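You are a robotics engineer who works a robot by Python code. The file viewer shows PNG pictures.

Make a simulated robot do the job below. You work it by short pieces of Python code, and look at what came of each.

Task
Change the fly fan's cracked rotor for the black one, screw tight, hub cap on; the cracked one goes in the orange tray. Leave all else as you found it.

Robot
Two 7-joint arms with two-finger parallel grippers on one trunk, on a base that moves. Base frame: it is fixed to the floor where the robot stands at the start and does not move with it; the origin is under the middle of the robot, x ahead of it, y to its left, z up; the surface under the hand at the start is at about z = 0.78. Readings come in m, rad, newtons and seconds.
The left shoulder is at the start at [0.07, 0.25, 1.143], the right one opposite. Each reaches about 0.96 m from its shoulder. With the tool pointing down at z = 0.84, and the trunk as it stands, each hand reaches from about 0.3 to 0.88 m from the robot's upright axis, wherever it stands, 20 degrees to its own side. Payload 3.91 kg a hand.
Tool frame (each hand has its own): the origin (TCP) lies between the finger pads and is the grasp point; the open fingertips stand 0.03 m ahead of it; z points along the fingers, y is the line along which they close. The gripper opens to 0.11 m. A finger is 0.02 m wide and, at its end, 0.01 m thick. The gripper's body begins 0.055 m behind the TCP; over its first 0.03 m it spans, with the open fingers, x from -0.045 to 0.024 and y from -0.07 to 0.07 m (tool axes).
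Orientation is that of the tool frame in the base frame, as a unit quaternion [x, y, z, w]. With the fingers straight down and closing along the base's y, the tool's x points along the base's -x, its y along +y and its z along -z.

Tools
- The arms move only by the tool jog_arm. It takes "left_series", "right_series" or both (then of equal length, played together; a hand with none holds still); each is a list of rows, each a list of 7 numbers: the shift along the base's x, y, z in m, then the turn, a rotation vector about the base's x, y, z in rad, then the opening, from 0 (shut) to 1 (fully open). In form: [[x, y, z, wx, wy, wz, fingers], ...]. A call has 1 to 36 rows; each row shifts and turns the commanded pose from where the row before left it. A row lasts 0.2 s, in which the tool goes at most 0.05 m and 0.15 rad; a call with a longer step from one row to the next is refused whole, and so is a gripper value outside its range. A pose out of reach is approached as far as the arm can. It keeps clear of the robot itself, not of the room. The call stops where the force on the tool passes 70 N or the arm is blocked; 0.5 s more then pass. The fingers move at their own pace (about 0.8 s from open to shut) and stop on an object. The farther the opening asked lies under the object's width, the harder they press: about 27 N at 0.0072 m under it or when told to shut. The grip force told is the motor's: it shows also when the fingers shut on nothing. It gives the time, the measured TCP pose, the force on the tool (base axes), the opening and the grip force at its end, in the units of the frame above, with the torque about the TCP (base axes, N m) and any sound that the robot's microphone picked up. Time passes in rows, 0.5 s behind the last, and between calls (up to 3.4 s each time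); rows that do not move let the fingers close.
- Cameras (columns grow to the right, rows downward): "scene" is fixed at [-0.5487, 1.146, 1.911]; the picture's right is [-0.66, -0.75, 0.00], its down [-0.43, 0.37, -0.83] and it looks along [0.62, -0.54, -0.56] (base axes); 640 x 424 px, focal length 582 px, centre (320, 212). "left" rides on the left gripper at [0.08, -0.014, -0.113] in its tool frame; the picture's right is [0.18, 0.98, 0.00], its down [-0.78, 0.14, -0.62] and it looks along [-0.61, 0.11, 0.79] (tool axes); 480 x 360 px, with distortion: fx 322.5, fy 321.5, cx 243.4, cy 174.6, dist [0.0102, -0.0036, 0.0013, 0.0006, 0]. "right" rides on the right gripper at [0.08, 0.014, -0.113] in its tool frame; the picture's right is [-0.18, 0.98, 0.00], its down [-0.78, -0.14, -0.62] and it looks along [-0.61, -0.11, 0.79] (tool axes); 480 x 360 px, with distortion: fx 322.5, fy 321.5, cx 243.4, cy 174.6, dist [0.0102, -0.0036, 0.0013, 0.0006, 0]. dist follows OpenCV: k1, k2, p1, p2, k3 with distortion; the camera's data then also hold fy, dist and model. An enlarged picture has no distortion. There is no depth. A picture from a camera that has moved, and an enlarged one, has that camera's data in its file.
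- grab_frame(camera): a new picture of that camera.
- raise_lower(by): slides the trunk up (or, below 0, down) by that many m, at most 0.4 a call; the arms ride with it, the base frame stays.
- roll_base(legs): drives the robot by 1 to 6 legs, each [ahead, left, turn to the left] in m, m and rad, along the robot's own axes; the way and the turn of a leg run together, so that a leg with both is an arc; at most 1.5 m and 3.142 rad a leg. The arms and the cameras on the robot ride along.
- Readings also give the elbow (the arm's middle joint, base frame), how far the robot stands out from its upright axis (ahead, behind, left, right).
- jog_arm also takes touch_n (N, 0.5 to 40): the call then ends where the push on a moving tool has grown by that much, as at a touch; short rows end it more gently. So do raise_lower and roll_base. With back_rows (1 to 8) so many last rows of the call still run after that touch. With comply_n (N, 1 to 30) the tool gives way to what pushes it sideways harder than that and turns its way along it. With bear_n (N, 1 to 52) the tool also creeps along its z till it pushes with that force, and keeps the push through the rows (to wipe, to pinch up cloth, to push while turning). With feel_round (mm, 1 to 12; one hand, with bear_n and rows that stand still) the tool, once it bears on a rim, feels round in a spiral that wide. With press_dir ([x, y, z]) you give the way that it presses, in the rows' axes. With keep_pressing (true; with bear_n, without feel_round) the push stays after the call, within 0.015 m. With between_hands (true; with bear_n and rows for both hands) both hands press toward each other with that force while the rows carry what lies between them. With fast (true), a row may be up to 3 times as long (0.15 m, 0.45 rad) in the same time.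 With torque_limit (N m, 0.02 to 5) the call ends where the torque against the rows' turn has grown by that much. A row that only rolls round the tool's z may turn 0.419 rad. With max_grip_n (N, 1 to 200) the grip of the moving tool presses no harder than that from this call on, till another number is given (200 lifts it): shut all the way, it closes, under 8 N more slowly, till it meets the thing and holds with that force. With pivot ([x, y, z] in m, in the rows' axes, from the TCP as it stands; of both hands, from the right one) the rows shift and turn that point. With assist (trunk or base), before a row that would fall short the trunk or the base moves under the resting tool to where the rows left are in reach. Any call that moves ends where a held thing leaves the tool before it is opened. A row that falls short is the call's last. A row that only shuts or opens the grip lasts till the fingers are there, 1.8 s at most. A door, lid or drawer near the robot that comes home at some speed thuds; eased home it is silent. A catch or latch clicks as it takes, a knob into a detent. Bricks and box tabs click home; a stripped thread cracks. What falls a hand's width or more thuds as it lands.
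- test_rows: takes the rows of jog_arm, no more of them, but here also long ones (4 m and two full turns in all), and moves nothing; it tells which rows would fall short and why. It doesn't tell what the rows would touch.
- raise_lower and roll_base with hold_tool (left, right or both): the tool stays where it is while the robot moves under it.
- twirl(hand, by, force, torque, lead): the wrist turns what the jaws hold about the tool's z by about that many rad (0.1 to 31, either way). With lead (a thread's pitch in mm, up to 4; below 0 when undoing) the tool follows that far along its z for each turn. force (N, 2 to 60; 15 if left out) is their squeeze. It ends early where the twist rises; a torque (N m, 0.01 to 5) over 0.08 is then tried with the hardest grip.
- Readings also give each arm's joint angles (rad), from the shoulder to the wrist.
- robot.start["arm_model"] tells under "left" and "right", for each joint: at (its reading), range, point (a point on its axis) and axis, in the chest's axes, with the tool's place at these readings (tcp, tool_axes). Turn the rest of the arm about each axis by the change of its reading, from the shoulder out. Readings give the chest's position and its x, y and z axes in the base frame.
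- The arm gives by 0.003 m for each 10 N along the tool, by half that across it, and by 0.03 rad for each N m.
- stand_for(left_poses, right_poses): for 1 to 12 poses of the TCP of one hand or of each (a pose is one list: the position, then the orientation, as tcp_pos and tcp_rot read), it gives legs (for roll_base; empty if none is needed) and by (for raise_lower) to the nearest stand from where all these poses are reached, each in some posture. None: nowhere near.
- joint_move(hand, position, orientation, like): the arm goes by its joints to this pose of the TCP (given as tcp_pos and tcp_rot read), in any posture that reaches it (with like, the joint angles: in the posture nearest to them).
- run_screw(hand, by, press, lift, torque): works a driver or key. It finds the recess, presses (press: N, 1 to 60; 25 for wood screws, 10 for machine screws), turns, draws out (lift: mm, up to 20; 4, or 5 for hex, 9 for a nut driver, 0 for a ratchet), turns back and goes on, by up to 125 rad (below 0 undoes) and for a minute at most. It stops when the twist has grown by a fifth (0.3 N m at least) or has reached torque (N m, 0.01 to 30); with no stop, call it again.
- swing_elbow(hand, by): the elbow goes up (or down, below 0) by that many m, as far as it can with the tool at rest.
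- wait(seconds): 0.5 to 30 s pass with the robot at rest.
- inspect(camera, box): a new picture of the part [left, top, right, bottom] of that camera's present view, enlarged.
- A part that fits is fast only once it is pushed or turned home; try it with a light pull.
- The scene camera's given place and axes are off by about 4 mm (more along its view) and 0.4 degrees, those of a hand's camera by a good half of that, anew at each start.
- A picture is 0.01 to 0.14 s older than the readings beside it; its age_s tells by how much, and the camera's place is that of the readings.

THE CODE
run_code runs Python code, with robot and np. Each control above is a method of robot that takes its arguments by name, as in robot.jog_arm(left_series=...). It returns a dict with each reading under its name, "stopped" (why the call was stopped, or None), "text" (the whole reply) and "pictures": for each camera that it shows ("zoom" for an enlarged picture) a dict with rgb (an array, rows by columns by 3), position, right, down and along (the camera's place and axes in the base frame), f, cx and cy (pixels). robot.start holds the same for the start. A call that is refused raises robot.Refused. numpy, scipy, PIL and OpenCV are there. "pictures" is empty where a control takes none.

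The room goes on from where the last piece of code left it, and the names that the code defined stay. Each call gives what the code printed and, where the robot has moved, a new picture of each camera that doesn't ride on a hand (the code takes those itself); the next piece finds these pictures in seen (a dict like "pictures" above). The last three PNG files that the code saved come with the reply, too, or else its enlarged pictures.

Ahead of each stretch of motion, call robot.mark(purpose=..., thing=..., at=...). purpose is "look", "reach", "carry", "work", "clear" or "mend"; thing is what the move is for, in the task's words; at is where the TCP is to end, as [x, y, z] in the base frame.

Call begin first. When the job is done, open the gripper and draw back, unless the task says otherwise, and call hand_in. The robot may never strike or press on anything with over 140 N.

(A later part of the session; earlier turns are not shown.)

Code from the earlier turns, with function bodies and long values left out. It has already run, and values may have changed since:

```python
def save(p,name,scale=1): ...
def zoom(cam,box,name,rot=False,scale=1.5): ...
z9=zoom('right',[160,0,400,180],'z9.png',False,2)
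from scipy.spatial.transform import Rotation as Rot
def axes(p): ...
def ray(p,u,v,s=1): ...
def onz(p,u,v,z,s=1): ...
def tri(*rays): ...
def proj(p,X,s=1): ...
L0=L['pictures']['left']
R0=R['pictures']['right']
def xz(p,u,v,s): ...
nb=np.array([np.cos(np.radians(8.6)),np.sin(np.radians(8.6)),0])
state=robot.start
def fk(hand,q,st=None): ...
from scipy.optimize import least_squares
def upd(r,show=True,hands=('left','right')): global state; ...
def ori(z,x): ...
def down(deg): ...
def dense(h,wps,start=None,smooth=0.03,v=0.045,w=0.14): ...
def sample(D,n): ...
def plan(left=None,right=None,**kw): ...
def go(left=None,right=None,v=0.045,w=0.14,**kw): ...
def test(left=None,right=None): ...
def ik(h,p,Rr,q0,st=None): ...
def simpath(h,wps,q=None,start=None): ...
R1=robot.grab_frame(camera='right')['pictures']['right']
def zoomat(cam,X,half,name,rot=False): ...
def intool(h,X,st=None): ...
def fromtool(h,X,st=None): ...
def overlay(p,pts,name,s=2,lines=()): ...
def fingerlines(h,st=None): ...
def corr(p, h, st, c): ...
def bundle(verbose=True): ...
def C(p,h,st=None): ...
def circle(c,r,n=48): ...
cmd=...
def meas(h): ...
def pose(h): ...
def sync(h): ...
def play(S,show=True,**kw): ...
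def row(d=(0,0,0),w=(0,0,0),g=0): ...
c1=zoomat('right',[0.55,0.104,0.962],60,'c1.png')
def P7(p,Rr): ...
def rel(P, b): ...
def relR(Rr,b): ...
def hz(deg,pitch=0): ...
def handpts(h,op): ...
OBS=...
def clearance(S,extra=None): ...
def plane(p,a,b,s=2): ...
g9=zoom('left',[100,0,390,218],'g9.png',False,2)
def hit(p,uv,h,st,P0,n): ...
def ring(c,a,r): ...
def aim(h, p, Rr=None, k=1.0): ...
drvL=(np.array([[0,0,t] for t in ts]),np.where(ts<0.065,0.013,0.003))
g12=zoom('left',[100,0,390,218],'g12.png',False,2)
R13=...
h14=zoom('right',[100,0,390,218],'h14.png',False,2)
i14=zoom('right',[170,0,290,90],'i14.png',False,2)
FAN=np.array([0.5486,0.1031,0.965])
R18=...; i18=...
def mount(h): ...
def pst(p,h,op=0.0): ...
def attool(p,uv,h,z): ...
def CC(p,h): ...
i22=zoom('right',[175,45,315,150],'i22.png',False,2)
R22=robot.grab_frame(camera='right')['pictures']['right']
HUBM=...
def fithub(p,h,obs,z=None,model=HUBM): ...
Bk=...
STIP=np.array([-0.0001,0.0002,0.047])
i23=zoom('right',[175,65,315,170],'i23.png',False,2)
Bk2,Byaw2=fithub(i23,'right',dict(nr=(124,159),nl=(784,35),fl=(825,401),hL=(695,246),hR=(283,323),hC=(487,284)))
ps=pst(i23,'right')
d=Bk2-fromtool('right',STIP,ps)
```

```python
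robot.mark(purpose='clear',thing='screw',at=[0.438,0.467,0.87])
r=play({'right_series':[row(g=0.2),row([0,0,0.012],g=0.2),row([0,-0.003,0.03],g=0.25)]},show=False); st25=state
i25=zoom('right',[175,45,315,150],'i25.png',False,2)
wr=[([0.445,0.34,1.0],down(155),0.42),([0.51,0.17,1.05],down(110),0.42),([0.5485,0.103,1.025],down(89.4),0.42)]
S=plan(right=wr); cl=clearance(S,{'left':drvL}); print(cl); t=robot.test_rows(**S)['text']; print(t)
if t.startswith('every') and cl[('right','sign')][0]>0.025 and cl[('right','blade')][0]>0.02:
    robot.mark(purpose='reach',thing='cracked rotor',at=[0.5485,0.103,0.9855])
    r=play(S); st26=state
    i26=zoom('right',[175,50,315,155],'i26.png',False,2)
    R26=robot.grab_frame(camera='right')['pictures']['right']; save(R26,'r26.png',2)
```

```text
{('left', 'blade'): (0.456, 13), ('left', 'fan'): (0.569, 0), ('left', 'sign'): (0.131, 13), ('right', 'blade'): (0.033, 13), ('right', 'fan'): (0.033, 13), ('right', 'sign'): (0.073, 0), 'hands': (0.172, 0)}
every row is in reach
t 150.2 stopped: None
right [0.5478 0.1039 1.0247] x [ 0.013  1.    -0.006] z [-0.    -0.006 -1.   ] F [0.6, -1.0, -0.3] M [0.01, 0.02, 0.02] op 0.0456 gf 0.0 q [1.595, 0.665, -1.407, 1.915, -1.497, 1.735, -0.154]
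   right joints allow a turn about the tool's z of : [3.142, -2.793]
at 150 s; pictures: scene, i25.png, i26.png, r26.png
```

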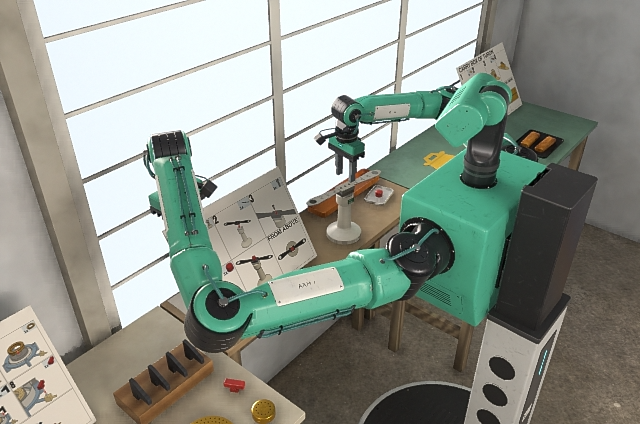

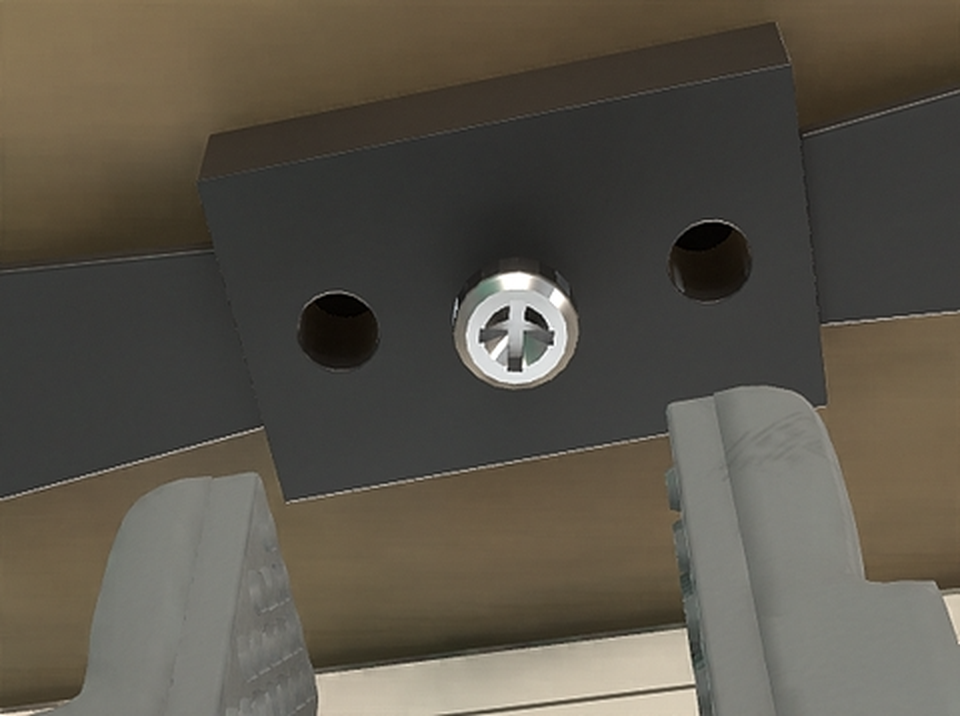

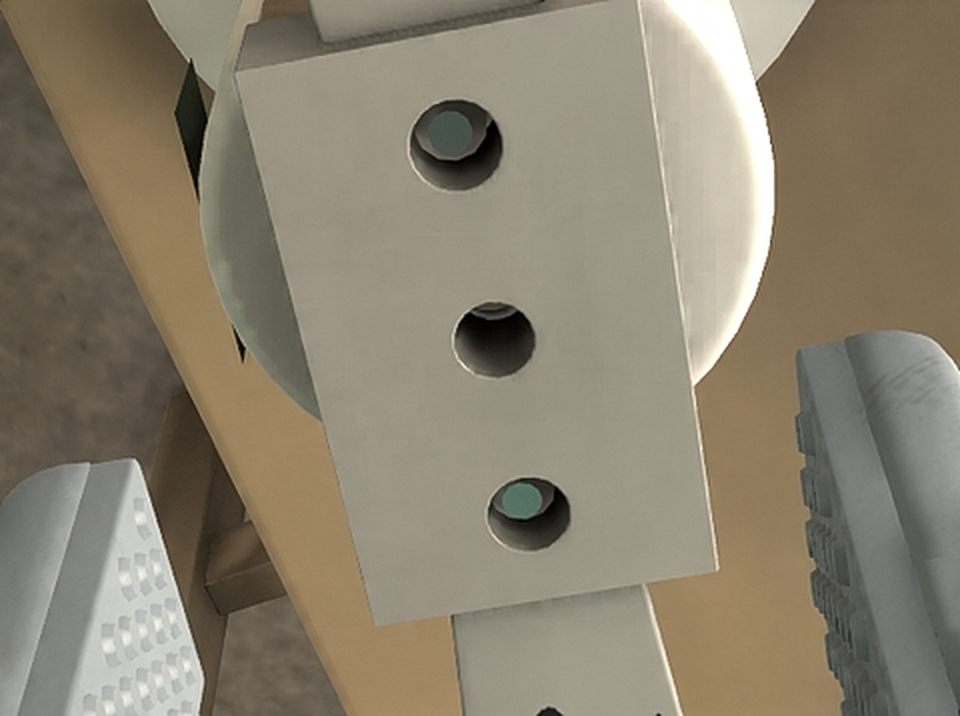

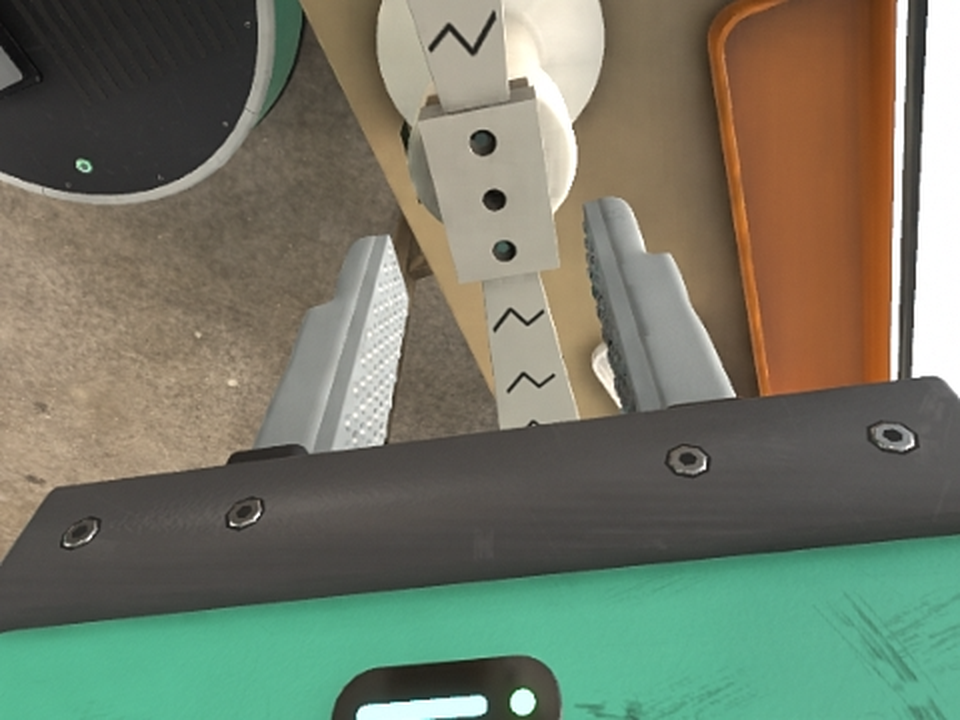

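```python
Bk3,Byaw3=fithub(i25,'right',dict(nr=(199,183),nl=(792,65),fl=(827,405),fr=(286,502),hL=(710,260),hR=(338,331)))
Ok,Oyaw=fithub(i26,'right',dict(nl=(234,73),fr=(719,569),nr=(374,626),hL=(455,145),hC=(494,340),hR=(528,514)))
print(pst(i26,'right'))
cR26=CC(R26,'right'); cR18=CC(R18,'right'); cR1=CC(R1,'right'); cz9=CC(z9,'right'); cg12=CC(g12,'left'); cR13=CC(R13,'right')
def line(pl,ys):
    N=np.array([p[0] for p in pl]); dd=np.array([p[1] for p in pl])
    for y in ys:
        s_=np.linalg.lstsq(N[:,[0,2]],dd-N[:,1]*y,rcond=None)[0]; print('  ',y,s_,'n',round(s_[0]*nb[0]+y*nb[1],4),N[:,[0,2]]@s_-dd+N[:,1]*y)
print('near rim'); line([plane(cR26,(722,60),(767,380)),plane(cz9,(130,559),(740,357)),plane(cR1,(130,342),(490,230))],(-0.2,0.08))
print('far rim outer'); line([plane(cR26,(896,20),(889,370)),plane(cz9,(200,683),(780,523)),plane(cR1,(190,418),(530,322))],(-0.2,0.08))
print('bar'); line([plane(cR26,(918,10),(905,370)),plane(CC(R0,'right'),(500,424),(945,310)),plane(CC(h14,'right'),(500,110),(840,130))],(-0.2,0.08))
print('ends',onz(cR1,535,270,0.81,2),onz(cR1,125,395,0.81,2),onz(cz9,112,635,0.81,2),onz(cg12,945,370,0.81,2))
for nm,p,uvs in [('R13',cR13,[(690,100),(752,100)]),('L0',CC(L0,'left'),[(20,340)]),('g9',CC(g9,'left'),[(50,515),(50,560)])]:
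    for uv in uvs:
        o,d=ray(p,*uv,2); print('mullion',nm,o+d*(0.79-o@nb)/(d@nb))
```

```text
hub [0.4394 0.4676 0.7915] yaw 11.97 rms px 0.9 in tool [0.0001 0.0037 0.0768]
hub [0.5494 0.1025 0.9639] yaw -0.32 rms px 0.63 in tool [0.0004 0.0009 0.0609]
{'right_tcp_pos': array([0.5483, 0.1024, 1.0248]), 'right_tcp_rot': array([ 0.7131,  0.701 , -0.0013,  0.0032]), 'right_opening': 0.0}
near rim
   -0.2 [0.7097 0.787 ] n 0.6718 [ 0.0001 -0.0019  0.0021]
   0.08 [0.6646 0.784 ] n 0.6691 [-0.0001  0.0012 -0.0013]
far rim outer
   -0.2 [0.7946 0.782 ] n 0.7557 [-0.     -0.0001  0.0001]
   0.08 [0.7456 0.7911] n 0.7492 [-0.0001 -0.0012  0.0011]
bar
   -0.2 [0.754  0.9272] n 0.7157 [-0.0202 -0.0301 -0.012 ]
   0.08 [0.7071 0.9286] n 0.7111 [-0.0195 -0.029  -0.0116]
ends [0.687  0.1057 0.81  ] [ 0.7394 -0.2139  0.81  ] [ 0.7387 -0.2196  0.81  ] [0.6863 0.1013 0.81  ]
mullion R13 [0.7687 0.2003 0.8444]
mullion R13 [0.775  0.1589 0.8473]
mullion L0 [0.7705 0.1882 0.9461]
mullion g9 [ 0.8729 -0.4887  0.9165]
mullion g9 [ 0.8666 -0.4469  0.9486]
at 150 s; pictures: none, as the robot has not moved
```

```python
tb=np.array([-nb[1],nb[0],0])
def NT(n,t,z): return n*nb+t*tb+np.array([0,0,z])
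def rect(n0,n1,t0,t1,z):
    c=[(n0,t0),(n1,t0),(n1,t1),(n0,t1),(n0,t0)]
    return [NT(*(np.array(a)*(1-f)+np.array(b_)*f),z) for a,b_ in zip(c[:-1],c[1:]) for f in np.linspace(0,1,12)]
print('bar'); line([plane(cR26,(918,10),(905,370)),plane(CC(R0,'right'),(500,424),(945,310)),plane(cg12,(740,639),(955,622))],(-0.2,0.08))
line([plane(cR26,(918,10),(905,370)),plane(CC(i14,'right'),(130,225),(900,265)),plane(cg12,(740,639),(955,622))],(-0.2,0.08))
TR=[rect(0.655,0.740,-0.327,0.0,0.81)]
overlay(cR26,[],'o1.png',2,TR); overlay(cg12,[],'o2.png',2,TR); overlay(cR13,[],'o3.png',2,[rect(0.655,0.740,-0.15,0.0,0.81)])
```

```text
bar
   -0.2 [0.6546 1.0764] n 0.6173 [ 0.     -0.0005  0.0005]
   0.08 [0.6078 1.079 ] n 0.6129 [-0.      0.0016 -0.0016]
   -0.2 [0.7521 0.9292] n 0.7137 [-0.0194 -0.011  -0.0283]
   0.08 [0.7071 0.9306] n 0.7111 [-0.0205 -0.0116 -0.0299]
at 150 s; pictures: o1.png, o2.png, o3.png
```

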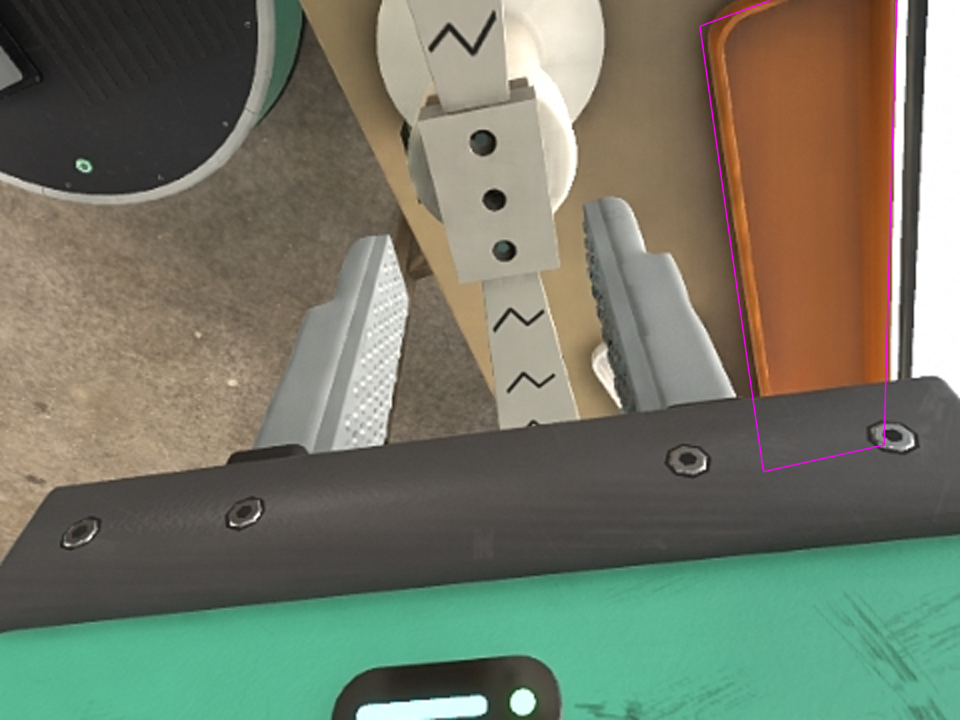

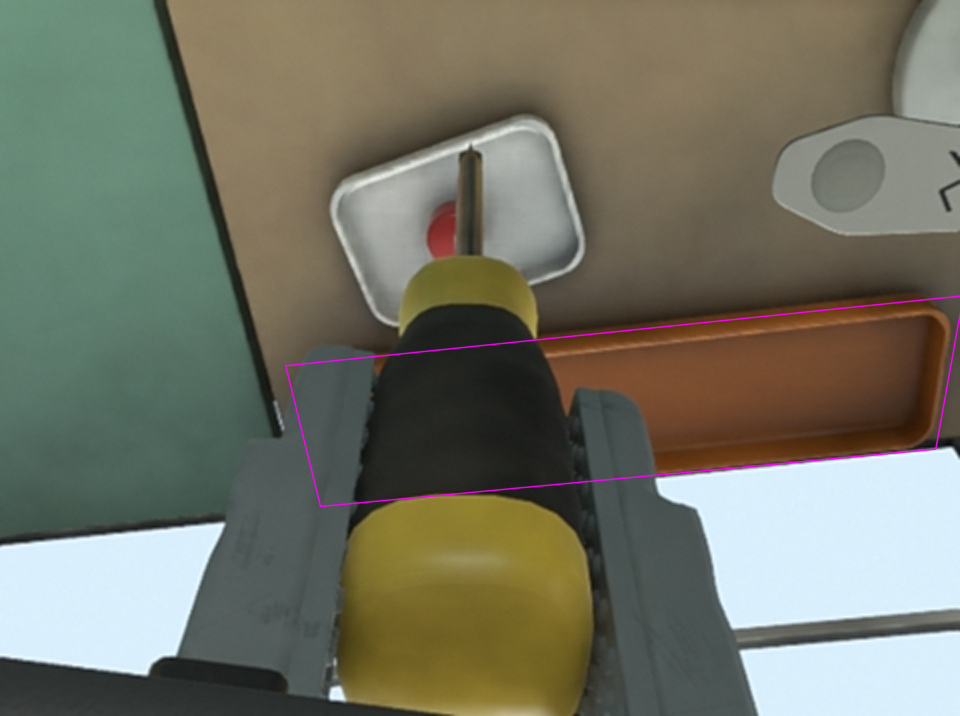

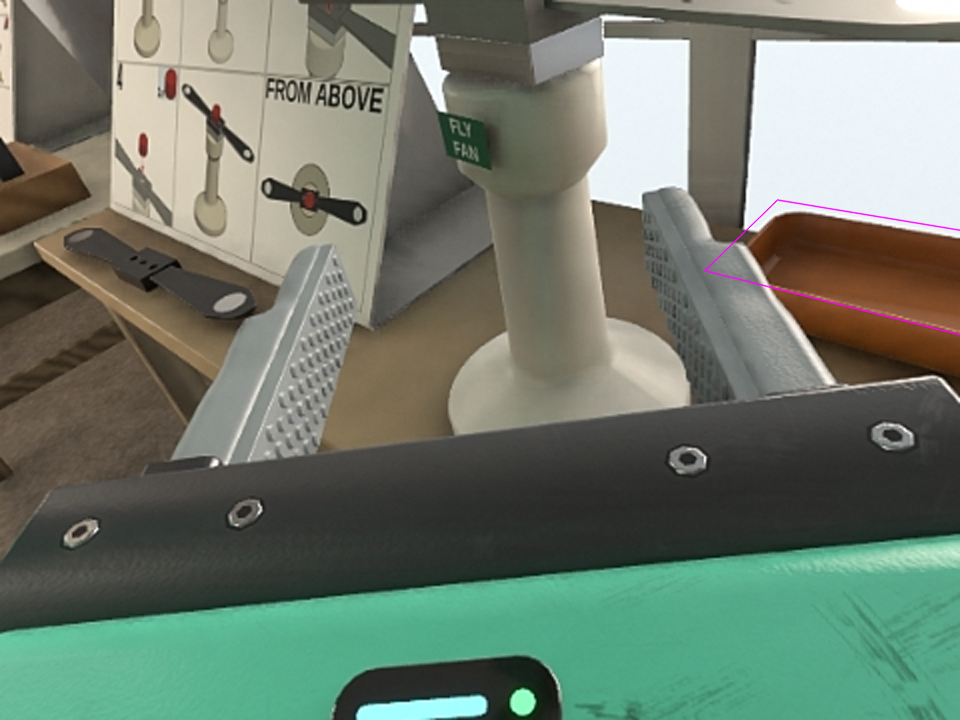

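```python
line([plane(CC(i14,'right'),(130,225),(900,265)),plane(cg12,(740,639),(955,622))],(-0.2,0.08))
for p,uv in [(cR1,(536,268)),(cg12,(947,370)),(cR26,(760,3)),(cR13,(762,228)),(cR1,(124,396)),(cz9,(111,636)),(CC(g9,'left'),(550,470))]:
    X=onz(p,*uv,0.805,2); print(X@nb,X@tb)
ps=pst(i26,'right'); Rg=down(90+np.degrees(Oyaw))
d=Ok+[0,0,0.0205]-ps['right_tcp_pos']; dw=(Rg*Rot.from_quat(ps['right_tcp_rot']).inv()).as_rotvec(); print(d,dw)
r=play({'right_series':[row(d*f,dw*f,0.40) for f in (0.25,0.35,0.25,0.15)]}); st27=state
i27=zoom('right',[175,75,315,180],'i27.png',False,2); print(pst(i27,'right'))
```

```text
-0.2 [0.8246 0.8932] n 0.7854 [-0.  0.]
   0.08 [0.7837 0.8926] n 0.7868 [-0.  0.]
0.6968420676237607 0.0023675033015111376
0.6966834414285569 0.0006142644461155349
0.6834386267255502 -0.0010083008781849785
0.7149415051899567 -0.002718925732925195
0.702763198336806 -0.32833054139220813
0.7008856573606917 -0.3304622837469521
0.7046890927082438 -0.32858914246382886
[ 0.0011  0.     -0.0404] [0.0064 0.0027 0.0115]
t 151.5 stopped: None
right [0.5498 0.1054 0.9857] x [0.003 1.    0.004] z [-0.001  0.004 -1.   ] F [-0.3, 0.0, -0.5] M [0.02, 0.0, -0.01] op 0.0456 gf 0.2 q [1.531, 0.67, -1.436, 1.922, -1.564, 1.677, -0.173]
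   right joints allow a turn about the tool's z of : [3.142, -2.793]
{'right_tcp_pos': array([0.5483, 0.1049, 0.9867]), 'right_tcp_rot': array([ 0.7086,  0.7056,  0.0008, -0.0016]), 'right_opening': 0.0}
at 151 s; pictures: scene, i27.png
```

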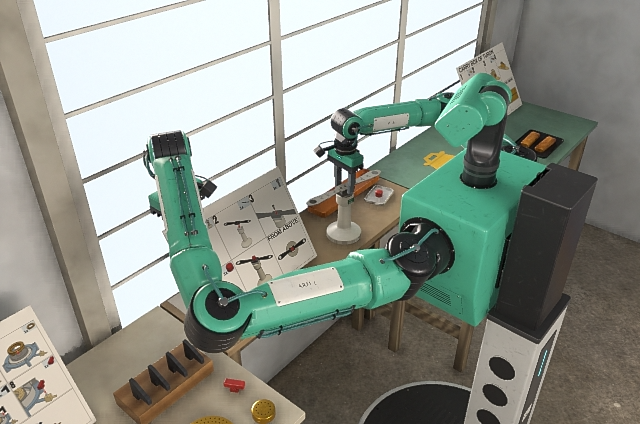

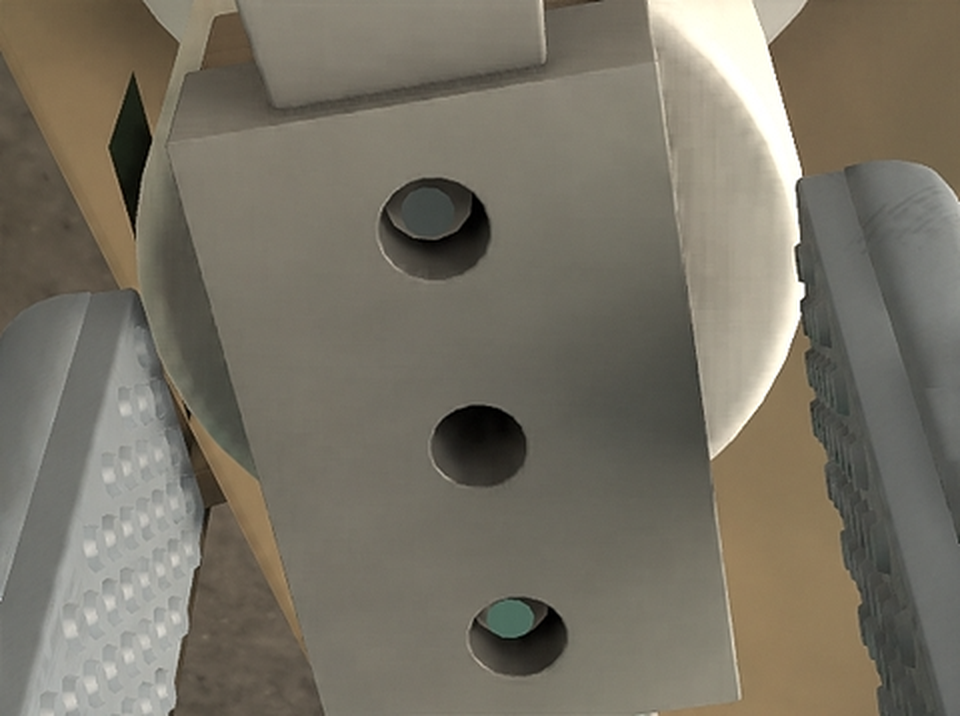

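```python
Ok,Oyaw=fithub(i27,'right',dict(nl=(167,146),fl=(656,62),fr=(741,698),hL=(434,229),hC=(478,445),hR=(517,636)))
ps=pst(i27,'right'); d=Ok+[0,0,0.021]-ps['right_tcp_pos']; print(d)
r=play({'right_series':[row(d*0.7,[-0.002,0,0],0.35),row(g=0)]}); st28=state; oldcmd=cmd['right']
i28=zoom('right',[175,75,315,180],'i28.png',False,2); print(pst(i28,'right'))
robot.mark(purpose='carry',thing='cracked rotor',at=list(map(float,NT(0.699,-0.1645,0.815))))
r=play({'right_series':[row([0,0,z]) for z in (0.003,0.004,0.005,0.008,0.012,0.01)]}); st29=state
j29=zoomat('scene',FAN,54,'j29.png')
```

```text
hub [0.5472 0.1028 0.9656] yaw -0.23 rms px 0.74 in tool [-0.0022 -0.0011  0.0211]
[-0.0011 -0.0021 -0.0001]
t 152.1 stopped: None
right [0.5494 0.1043 0.9857] x [0.003 1.    0.006] z [-0.003  0.006 -1.   ] F [-0.9, 2.4, -0.7] M [0.07, -0.02, -0.04] op 0.0315 gf 27.2 q [1.531, 0.674, -1.436, 1.925, -1.562, 1.677, -0.175]
   right joints allow a turn about the tool's z of : [3.142, -2.793]
{'right_tcp_pos': array([0.548 , 0.1034, 0.9856]), 'right_tcp_rot': array([ 0.7091,  0.7051,  0.001 , -0.0013]), 'right_opening': 0.0}
t 153.7 stopped: None
right [0.5485 0.1024 1.029 ] x [0.006 1.    0.001] z [-0.001  0.001 -1.   ] F [-0.3, 0.3, 0.0] M [-0.01, 0.06, 0.0] op 0.0315 gf 27.4 q [1.59, 0.667, -1.393, 1.909, -1.494, 1.74, -0.173]
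   right joints allow a turn about the tool's z of : [3.142, -2.793]
at 154 s; pictures: scene, i28.png, j29.png
```

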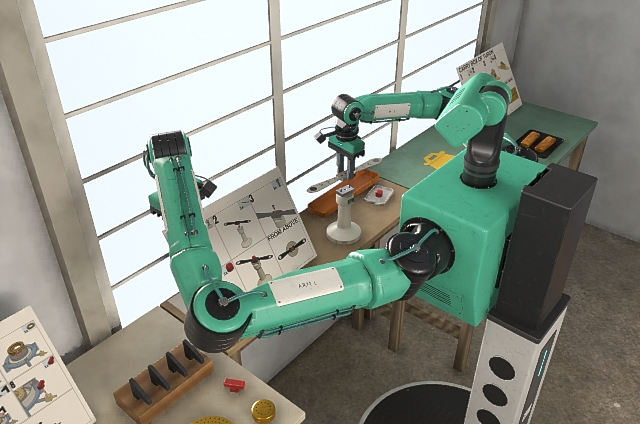

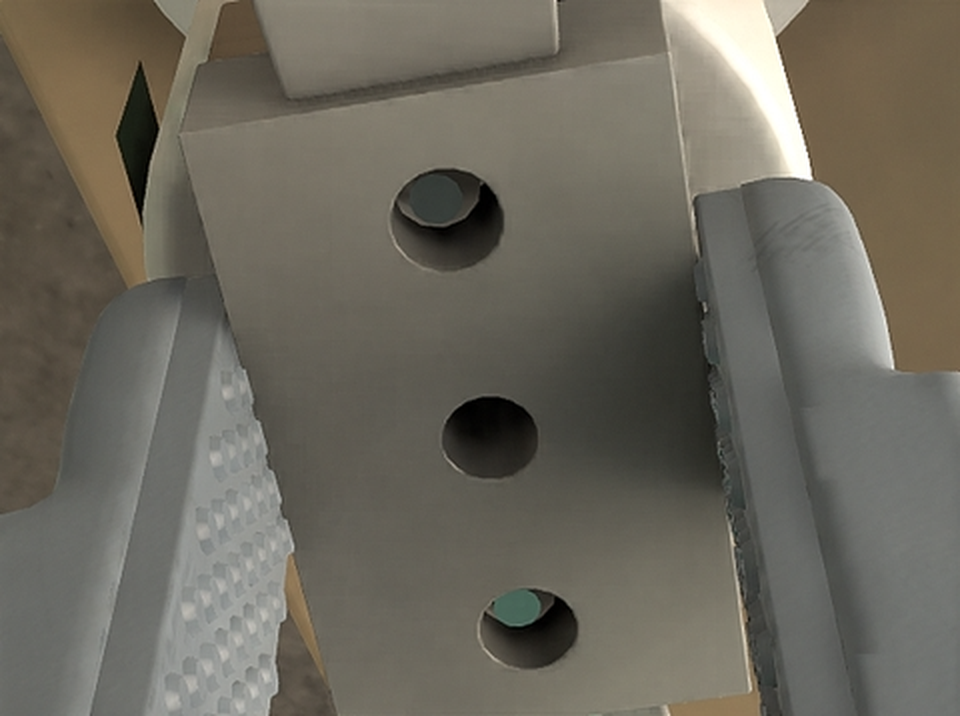

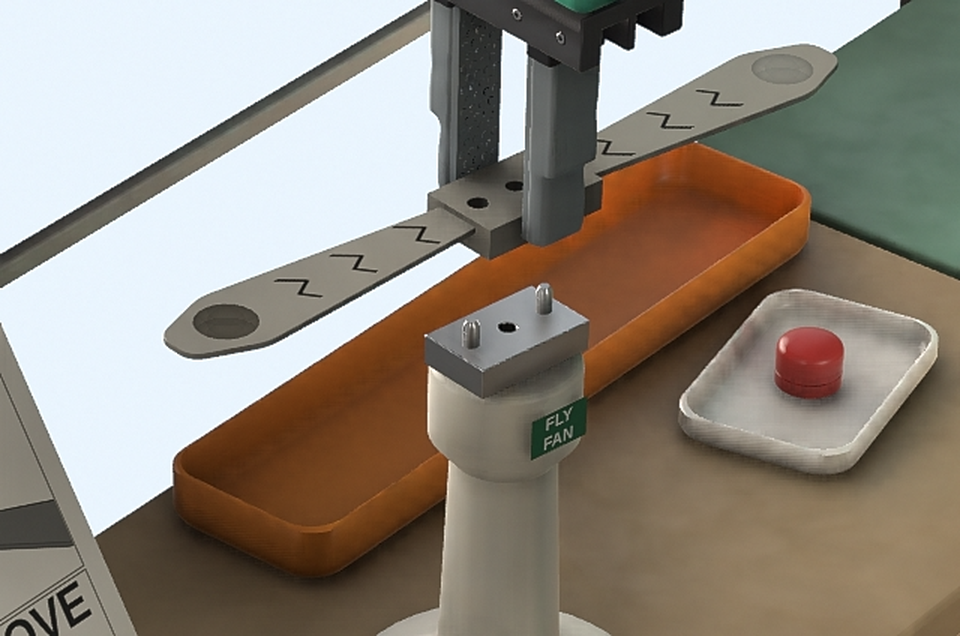

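```python
OBS['blade']=np.array([[0.5485+dx,0.103+dy,0.962] for dy in (-0.025,0,0.025) for dx in (-0.015,0,0.015)])
OBS['win']=np.array([NT(0.778,t,z) for t in np.linspace(-0.45,0.15,61) for z in (0.885,0.9,1.04,1.055)]+[NT(0.786,t,z) for t in np.linspace(-0.45,0.15,31) for z in np.linspace(0.8,1.3,26)])
rot=(np.array([[x,0,0.024] for x in np.linspace(-0.135,0.135,19)]),np.full(19,0.015))
RT=Rot.from_rotvec(-tb*np.radians(3.5))*down(98.6); print(RT.as_matrix()[:,2]@nb)
PT=NT(0.698,-0.1645+0.0015,0.853)
wr1=[([0.572,0.075,1.03],down(91),0)]
wr2=[([0.64,-0.03,1.01],down(96),0),(NT(0.688,-0.163,0.93),RT,0),(PT,RT,0,0.03)]
S=plan(right=wr1+wr2+[(PT-[0,0,0.04],None,0)]); cl=clearance(S,{'right':rot}); print(cl); t=robot.test_rows(**S)['text']; print(t); simpath('right',wr1+wr2+[(PT-[0,0,0.04],None,0)])
if t.startswith('every') and cl[('right','win')][0]>0.008:
    r=go(right=wr1,show=False); st30=state
    i30=zoomat('right',[0.5485,0.103,0.955],60,'i30.png')
    r=go(right=wr2); st31=state; print(np.array(r['right_tcp_pos'])@nb,np.array(r['right_tcp_pos'])@tb)
    R31=robot.grab_frame(camera='right')['pictures']['right']; save(R31,'r31.png',2)
    j31=zoomat('scene',PT,60,'j31.png')
```

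```text
0.06104853953485688
{('left', 'blade'): (0.568, 10), ('left', 'fan'): (0.569, 0), ('left', 'sign'): (0.181, 10), ('left', 'win'): (0.456, 0), ('right', 'blade'): (0.028, 0), ('right', 'fan'): (0.028, 1), ('right', 'sign'): (0.061, 0), ('right', 'win'): (0.012, 9), 'hands': (0.445, 0)}
every row is in reach
0 [0.572 0.075 1.03 ] q [ 1.59  0.71 -1.39  1.86 -1.51  1.75 -0.29] err 0.0 elbow [ 0.45 -0.27  1.15]
1 [ 0.64 -0.03  1.01] q [ 1.55  0.87 -1.41  1.7  -1.56  1.72 -0.7 ] err 0.0 elbow [ 0.42 -0.32  1.14]
2 [ 0.7046 -0.0583  0.93  ] q [ 1.45  0.84 -1.46  1.51 -1.69  1.54 -0.91] err 0.0 elbow [ 0.42 -0.31  1.11]
3 [ 0.7145 -0.0568  0.853 ] q [ 1.35  0.81 -1.5   1.44 -1.75  1.42 -0.93] err 0.0 elbow [ 0.43 -0.3   1.08]
4 [ 0.7145 -0.0568  0.813 ] q [ 1.3   0.79 -1.51  1.41 -1.77  1.36 -0.94] err 0.0 elbow [ 0.43 -0.3   1.07]
t 157.3 stopped: None
right [ 0.7126 -0.0558  0.8543] x [-0.147  0.989 -0.003] z [ 0.063  0.006 -0.998] F [-0.3, 0.2, -0.4] M [0.0, 0.02, 0.01] op 0.0315 gf 27.0 q [1.36, 0.817, -1.497, 1.468, -1.749, 1.426, -0.913]
   right joints allow a turn about the tool's z of : [4.014, -2.094]
0.6962437249699374 -0.16173149180041033
at 157 s; pictures: scene, i30.png, r31.png, j31.png
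```

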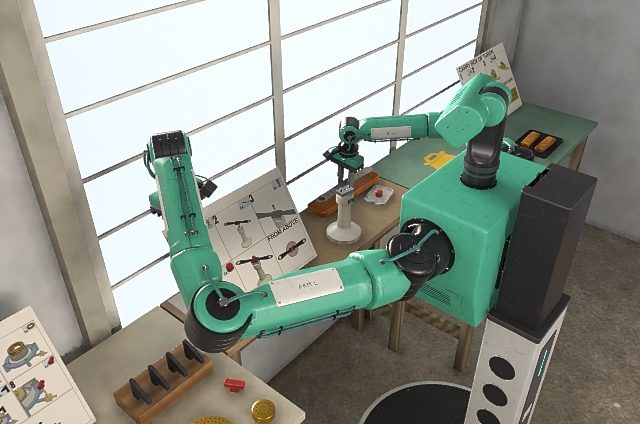

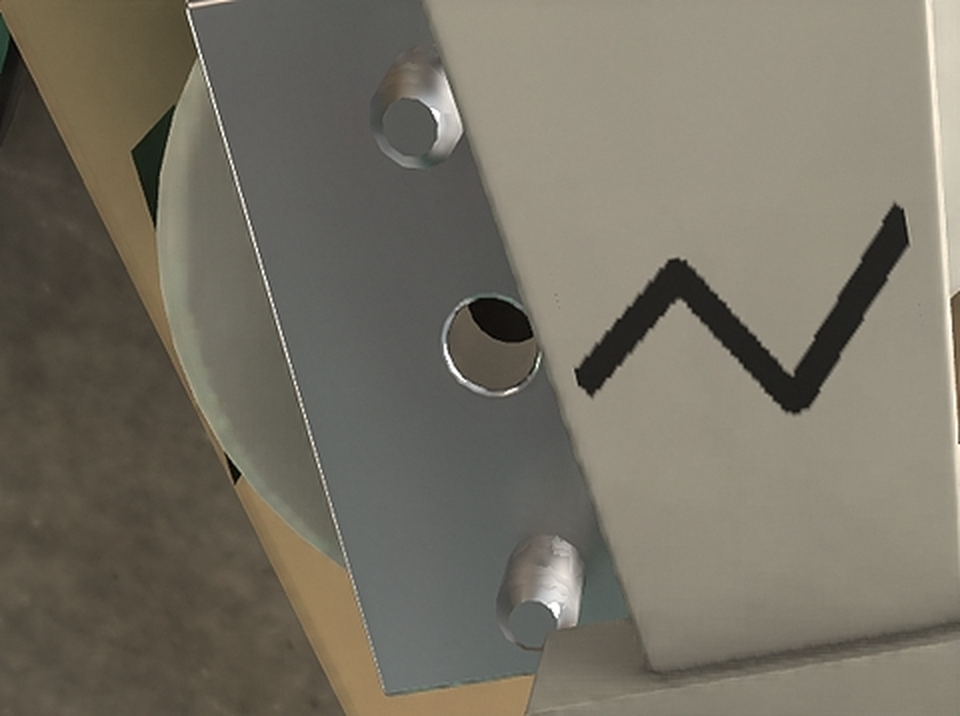

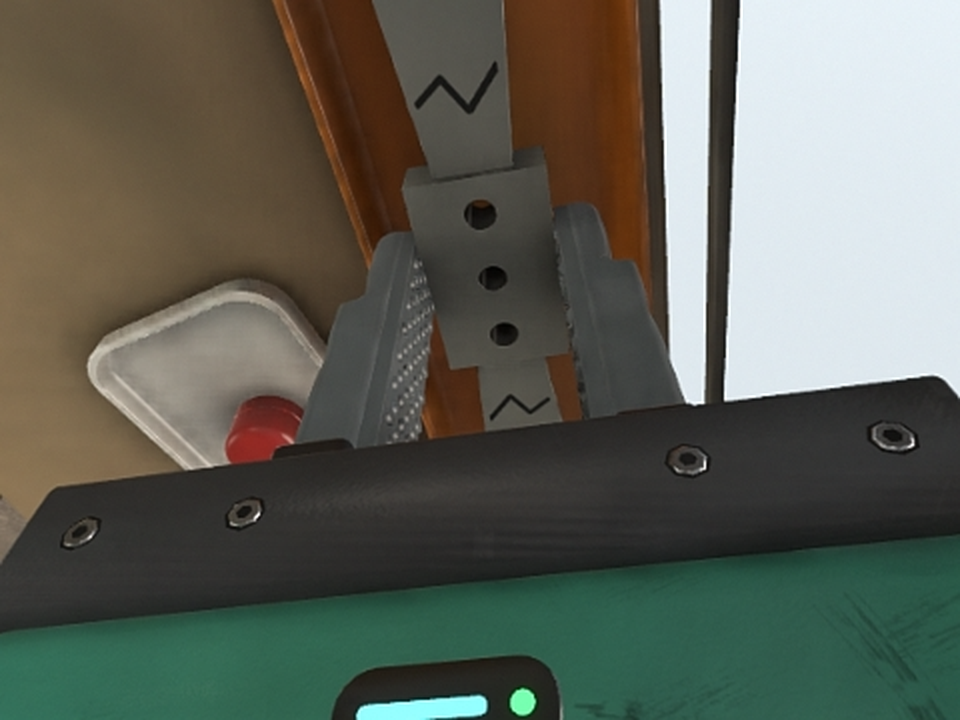

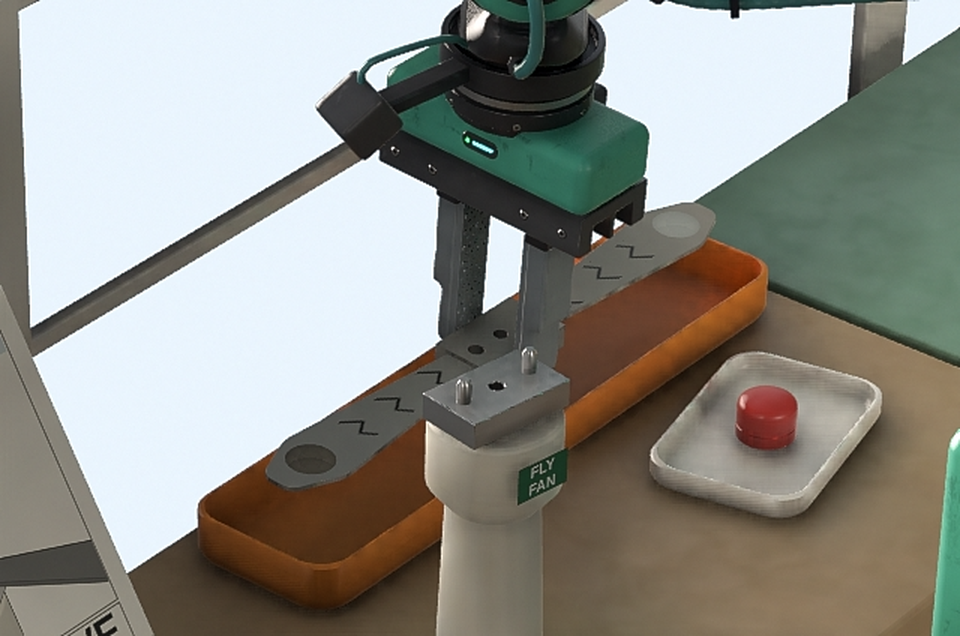

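```python
c31=CC(R31,'right')
for uv in [(283,0),(368,225),(641,0),(650,280)]:
    X=onz(c31,*uv,0.805,2); print(round(X@nb,4),round(X@tb,4))
ps=pst(R31,'right'); hc=fromtool('right',[-0.0015,0,0.03],ps); print(hc@nb,hc@tb,hc[2])
for uv,z in [((272,480),0.831),((713,213),0.831),((262,545),0.805),((716,241),0.805)]:
    X=onz(j31,*uv,z,1.5); print('scene',round(X@nb,4),round(X@tb,4))
d=NT(0.701,-0.1645,0)-hc*[1,1,0]; print(d)
r=play({'right_series':[row(d*0.5+[0,0,-0.005])]*2+[row([0,0,-0.005])]*4+[row([0,0,-0.0025])]*6},touch_n=2.5); st32=state
j32=zoomat('scene',PT,60,'j32.png')
R32=robot.grab_frame(camera='right')['pictures']['right']; save(R32,'r32.png',2)
```

```text
0.6631 -0.0995
0.6654 -0.1551
0.7408 -0.1148
0.7407 -0.1899
0.6971010955707331 -0.16258463413976207 0.8231886481283224
scene 0.7035 -0.0313
scene 0.6947 -0.3361
scene 0.6997 -0.0202
scene 0.7037 -0.353
[ 0.0041 -0.0013  0.    ]
t 159.9 stopped: stopped in row 10 (right hand): the force on the tool changed by as much as was asked; the commanded pose now lies on the row's line, as far along as the tool got
right [ 0.7175 -0.056   0.8187] x [-0.147  0.989 -0.003] z [ 0.061  0.006 -0.998] F [-0.5, 0.0, 0.9] M [0.0, 0.02, -0.01] op 0.0315 gf 26.4 q [1.312, 0.794, -1.51, 1.412, -1.773, 1.37, -0.937]
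   right joints allow a turn about the tool's z of : [4.014, -1.92]
   stopped in row 10 (right hand) : the force on the tool changed by as much as was asked; the commanded pose now lies on the row's line, as far along as the tool got
at 160 s; pictures: scene, j32.png, r32.png
```

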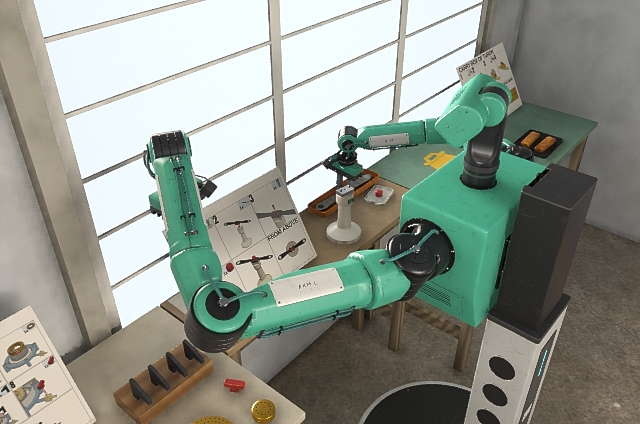

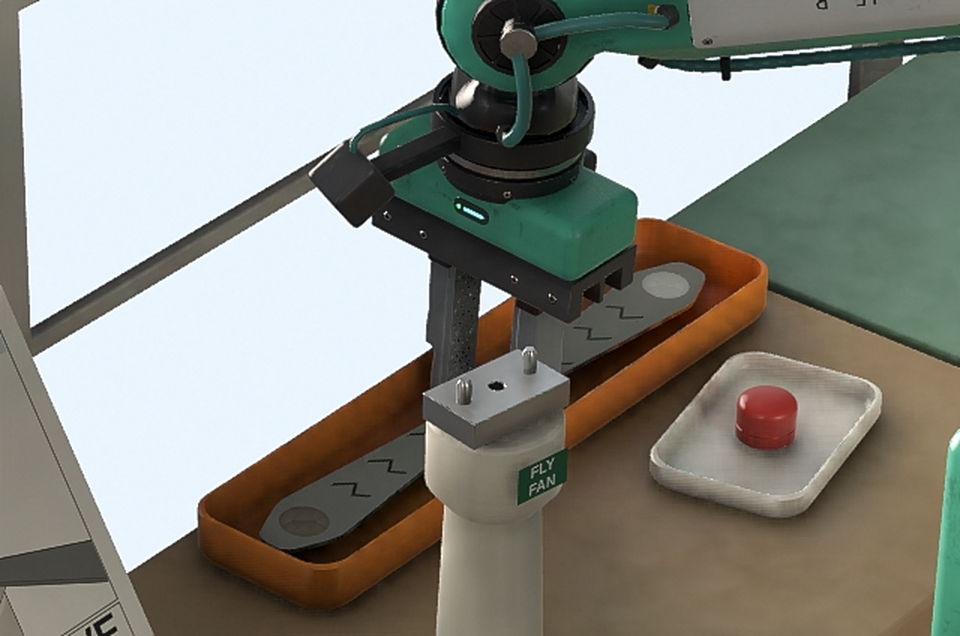

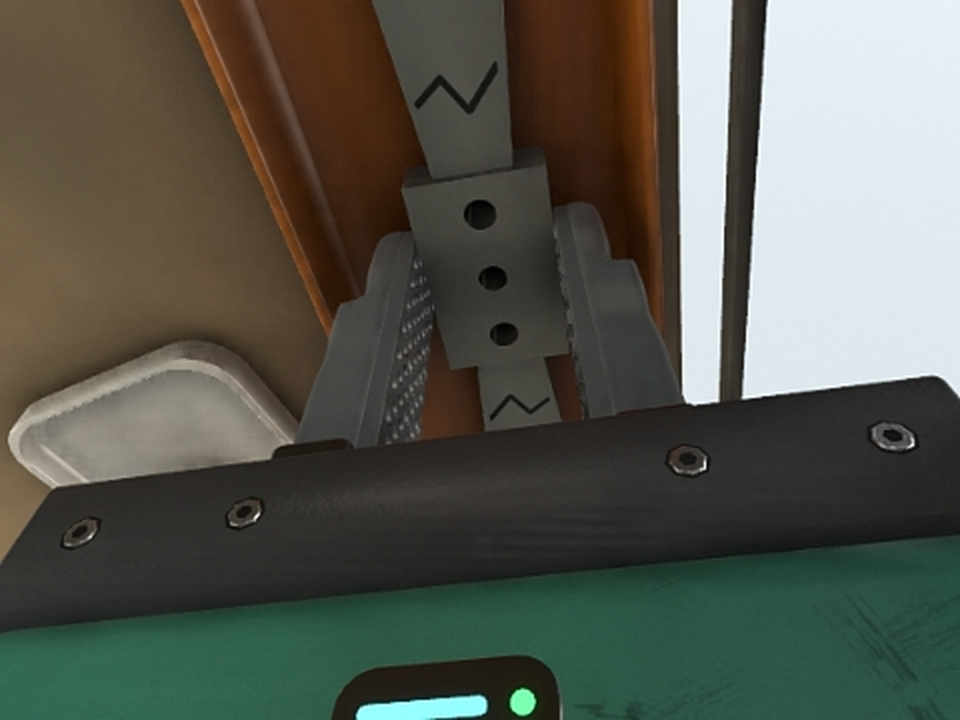

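```python
robot.mark(purpose='clear',thing='cracked rotor',at=list(map(float,NT(0.69,-0.16,0.9))))
r=play({'right_series':[row(g=0.38)]},show=False)
p0,R0_=cmd['right']; z0_=R0_.as_matrix()[:,2]
wr1=[(p0-0.06*z0_,None,0.38),([0.66,-0.02,1.0],down(95),0.40),([0.5485,0.103,1.035],down(89.6),0.42)]
Rb_=down(90+np.degrees(Byaw3))
wr2=[([0.50,0.18,1.04],None,0.42),([0.44,0.35,0.99],down(97),0.42),([Bk3[0]-0.002,Bk3[1],0.86],Rb_,0.42)]
S=plan(right=wr1+wr2+[([Bk3[0],Bk3[1],0.812],None,None)]); cl=clearance(S,{'left':drvL}); print(cl); t=robot.test_rows(**S)['text']; print(t)
if t.startswith('every') and cl[('right','win')][0]>0.006 and cl[('right','sign')][0]>0.012:
    robot.mark(purpose='reach',thing='black rotor',at=[float(Bk3[0]),float(Bk3[1]),0.8125])
    r=go(right=wr1); st33=state
    i33=zoom('right',[175,40,315,145],'i33.png',False,2)
    j33=zoomat('scene',PT,60,'j33.png')
    if not r['stopped']:
        r=go(right=wr2); st34=state; print(r['right_elbow'])
        i34=zoom('right',[175,45,315,150],'i34.png',False,2)
```

```text
{('left', 'blade'): (0.568, 20), ('left', 'fan'): (0.569, 0), ('left', 'sign'): (0.131, 20), ('left', 'win'): (0.456, 0), ('right', 'blade'): (0.033, 7), ('right', 'fan'): (0.035, 7), ('right', 'sign'): (0.013, 20), ('right', 'win'): (0.009, 0), 'hands': (0.112, 19)}
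every row is in reach
t 163.0 stopped: None
right [0.5502 0.1022 1.0362] x [ 0.003  1.    -0.001] z [ 0.007 -0.001 -1.   ] F [0.3, 0.3, 0.0] M [-0.03, -0.02, 0.01] op 0.0444 gf 0.0 q [1.607, 0.661, -1.388, 1.904, -1.485, 1.754, -0.171]
   right joints allow a turn about the tool's z of : [3.142, -2.793]
t 165.8 stopped: None
right [0.4388 0.4663 0.8595] x [-0.209  0.978  0.003] z [-0.     0.003 -1.   ] F [-0.2, 0.2, 0.6] M [-0.01, 0.02, -0.02] op 0.0444 gf 0.0 q [1.41, -0.237, -1.637, 1.309, -1.721, 1.497, -0.079]
   right joints allow a turn about the tool's z of : [3.142, -2.793]
[0.4637, 0.0943, 1.0785]
at 166 s; pictures: scene, i33.png, j33.png, i34.png
```

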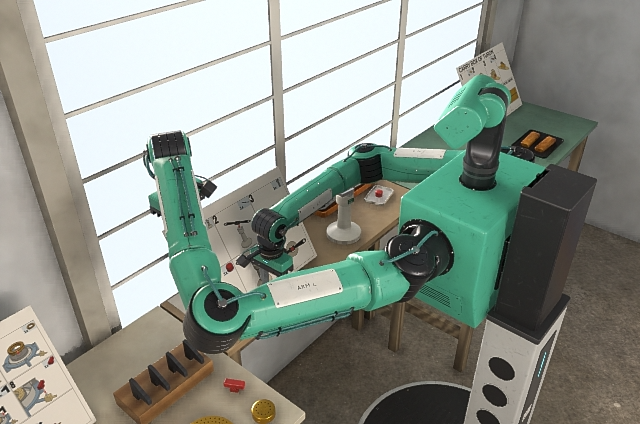

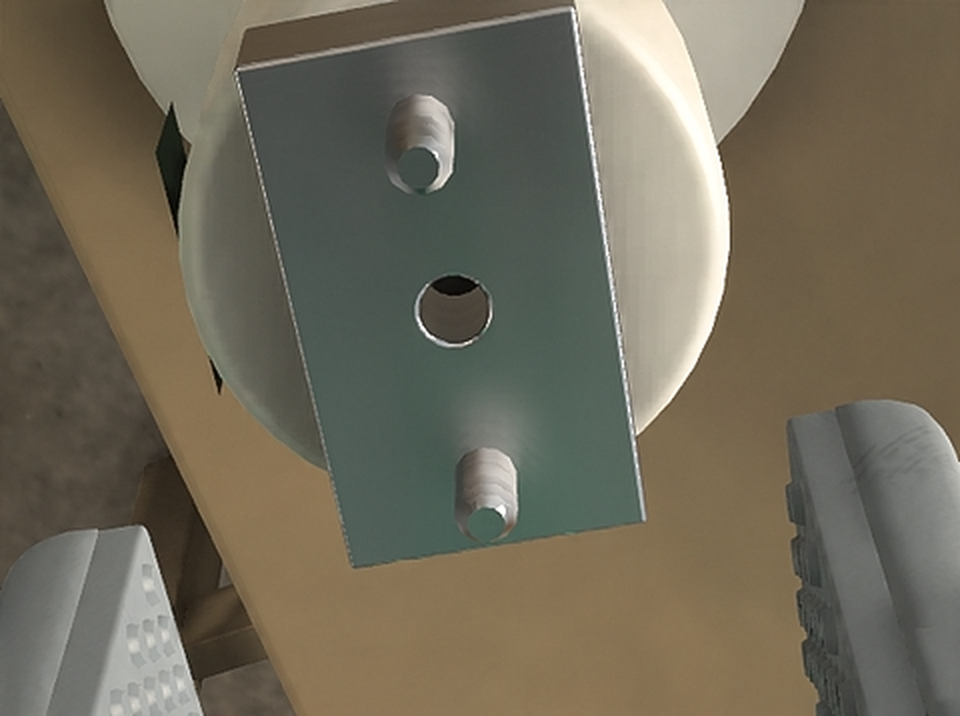

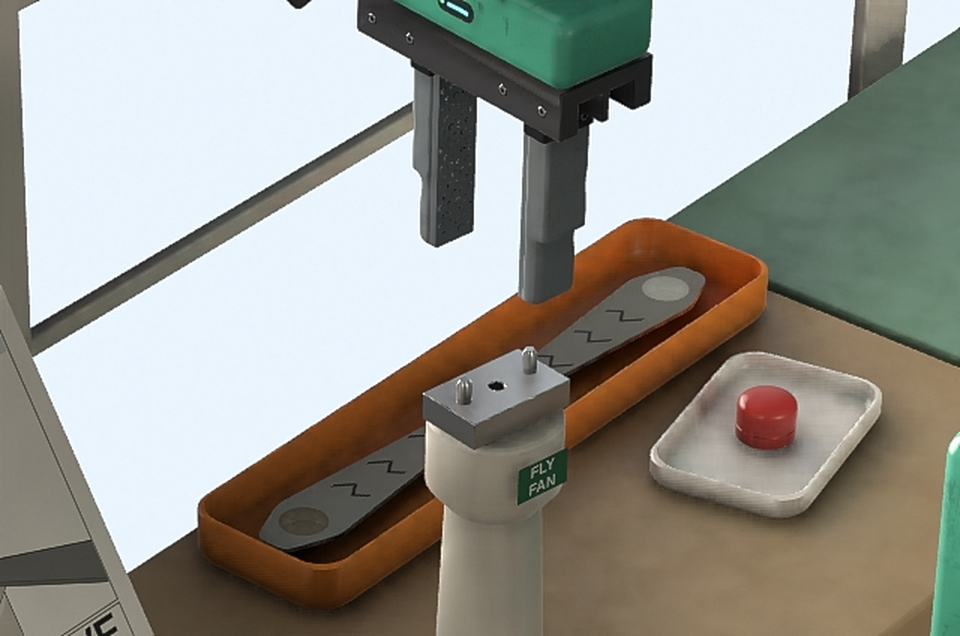

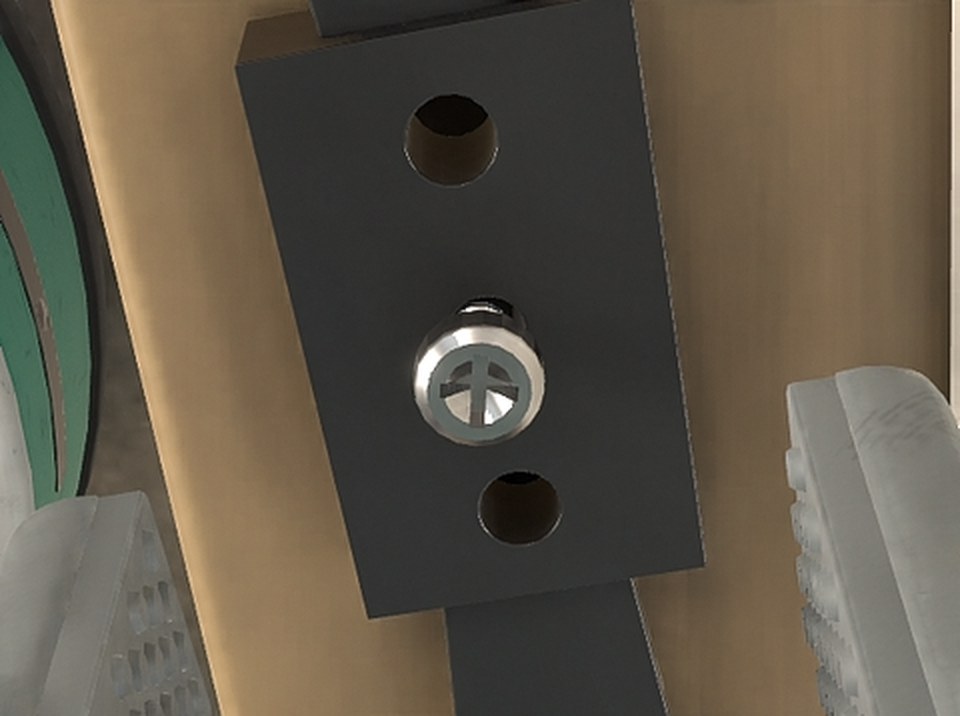

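```python
X,e=tri(ray(cR13,310,199,2),ray(CC(R22,'right'),65,474,2)); print(X,e,X@nb)
X=onz(CC(i34,'right'),950,200,0.783,2); print(X@nb)
Bk4,Byaw4=fithub(i34,'right',dict(nl=(235,67),nr=(368,619),fr=(706,566),hL=(451,140),hR=(520,508)))
CARM={'nl':(-0.0149,0.0249,0),'nr':(-0.0149,-0.0249,0),'fl':(0.0149,0.0249,0),'fr':(0.0149,-0.0249,0),'hC':(0,0,0),'pL':(0,0.017,0.0105),'pR':(0,-0.017,0.0105)}
Ck,Cyaw=fithub(i33,'right',dict(nl=(235,69),fl=(575,7),fr=(647,521),nr=(353,568),hC=(454,311)),model=CARM)
Ck,Cyaw=fithub(i33,'right',dict(nl=(235,69),fl=(575,7),fr=(647,521),nr=(353,568),hC=(454,311),pL=(419,168),pR=(486,523)),model=CARM)
print(pst(i33,'right'))
fithub(i30,'right',dict(nl=(187,7),nr=(386,695),hC=(493,345),pL=(410,127),pR=(534,626)),model=CARM)
```

```text
[0.5379 0.3222 0.8399] [0.0018, 0.0018] 0.5800089260766439
0.5457711055547649
hub [0.4397 0.4676 0.792 ] yaw 12.04 rms px 0.46 in tool [0.0016 0.0006 0.0664]
hub [0.549  0.1037 0.9514] yaw -0.36 rms px 0.64 in tool [-0.     -0.0026  0.0846]
hub [0.5489 0.1037 0.9513] yaw -0.37 rms px 0.78 in tool [-0.     -0.0026  0.0847]
{'right_tcp_pos': array([0.551, 0.104, 1.036]), 'right_tcp_rot': array([0.7081, 0.7061, 0.0016, 0.0033]), 'right_opening': 0.0}
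hub [0.5481 0.1028 0.9507] yaw -0.29 rms px 1.35 in tool [ 0.0284 -0.0236  0.08  ]
at 166 s; pictures: none, as the robot has not moved
```

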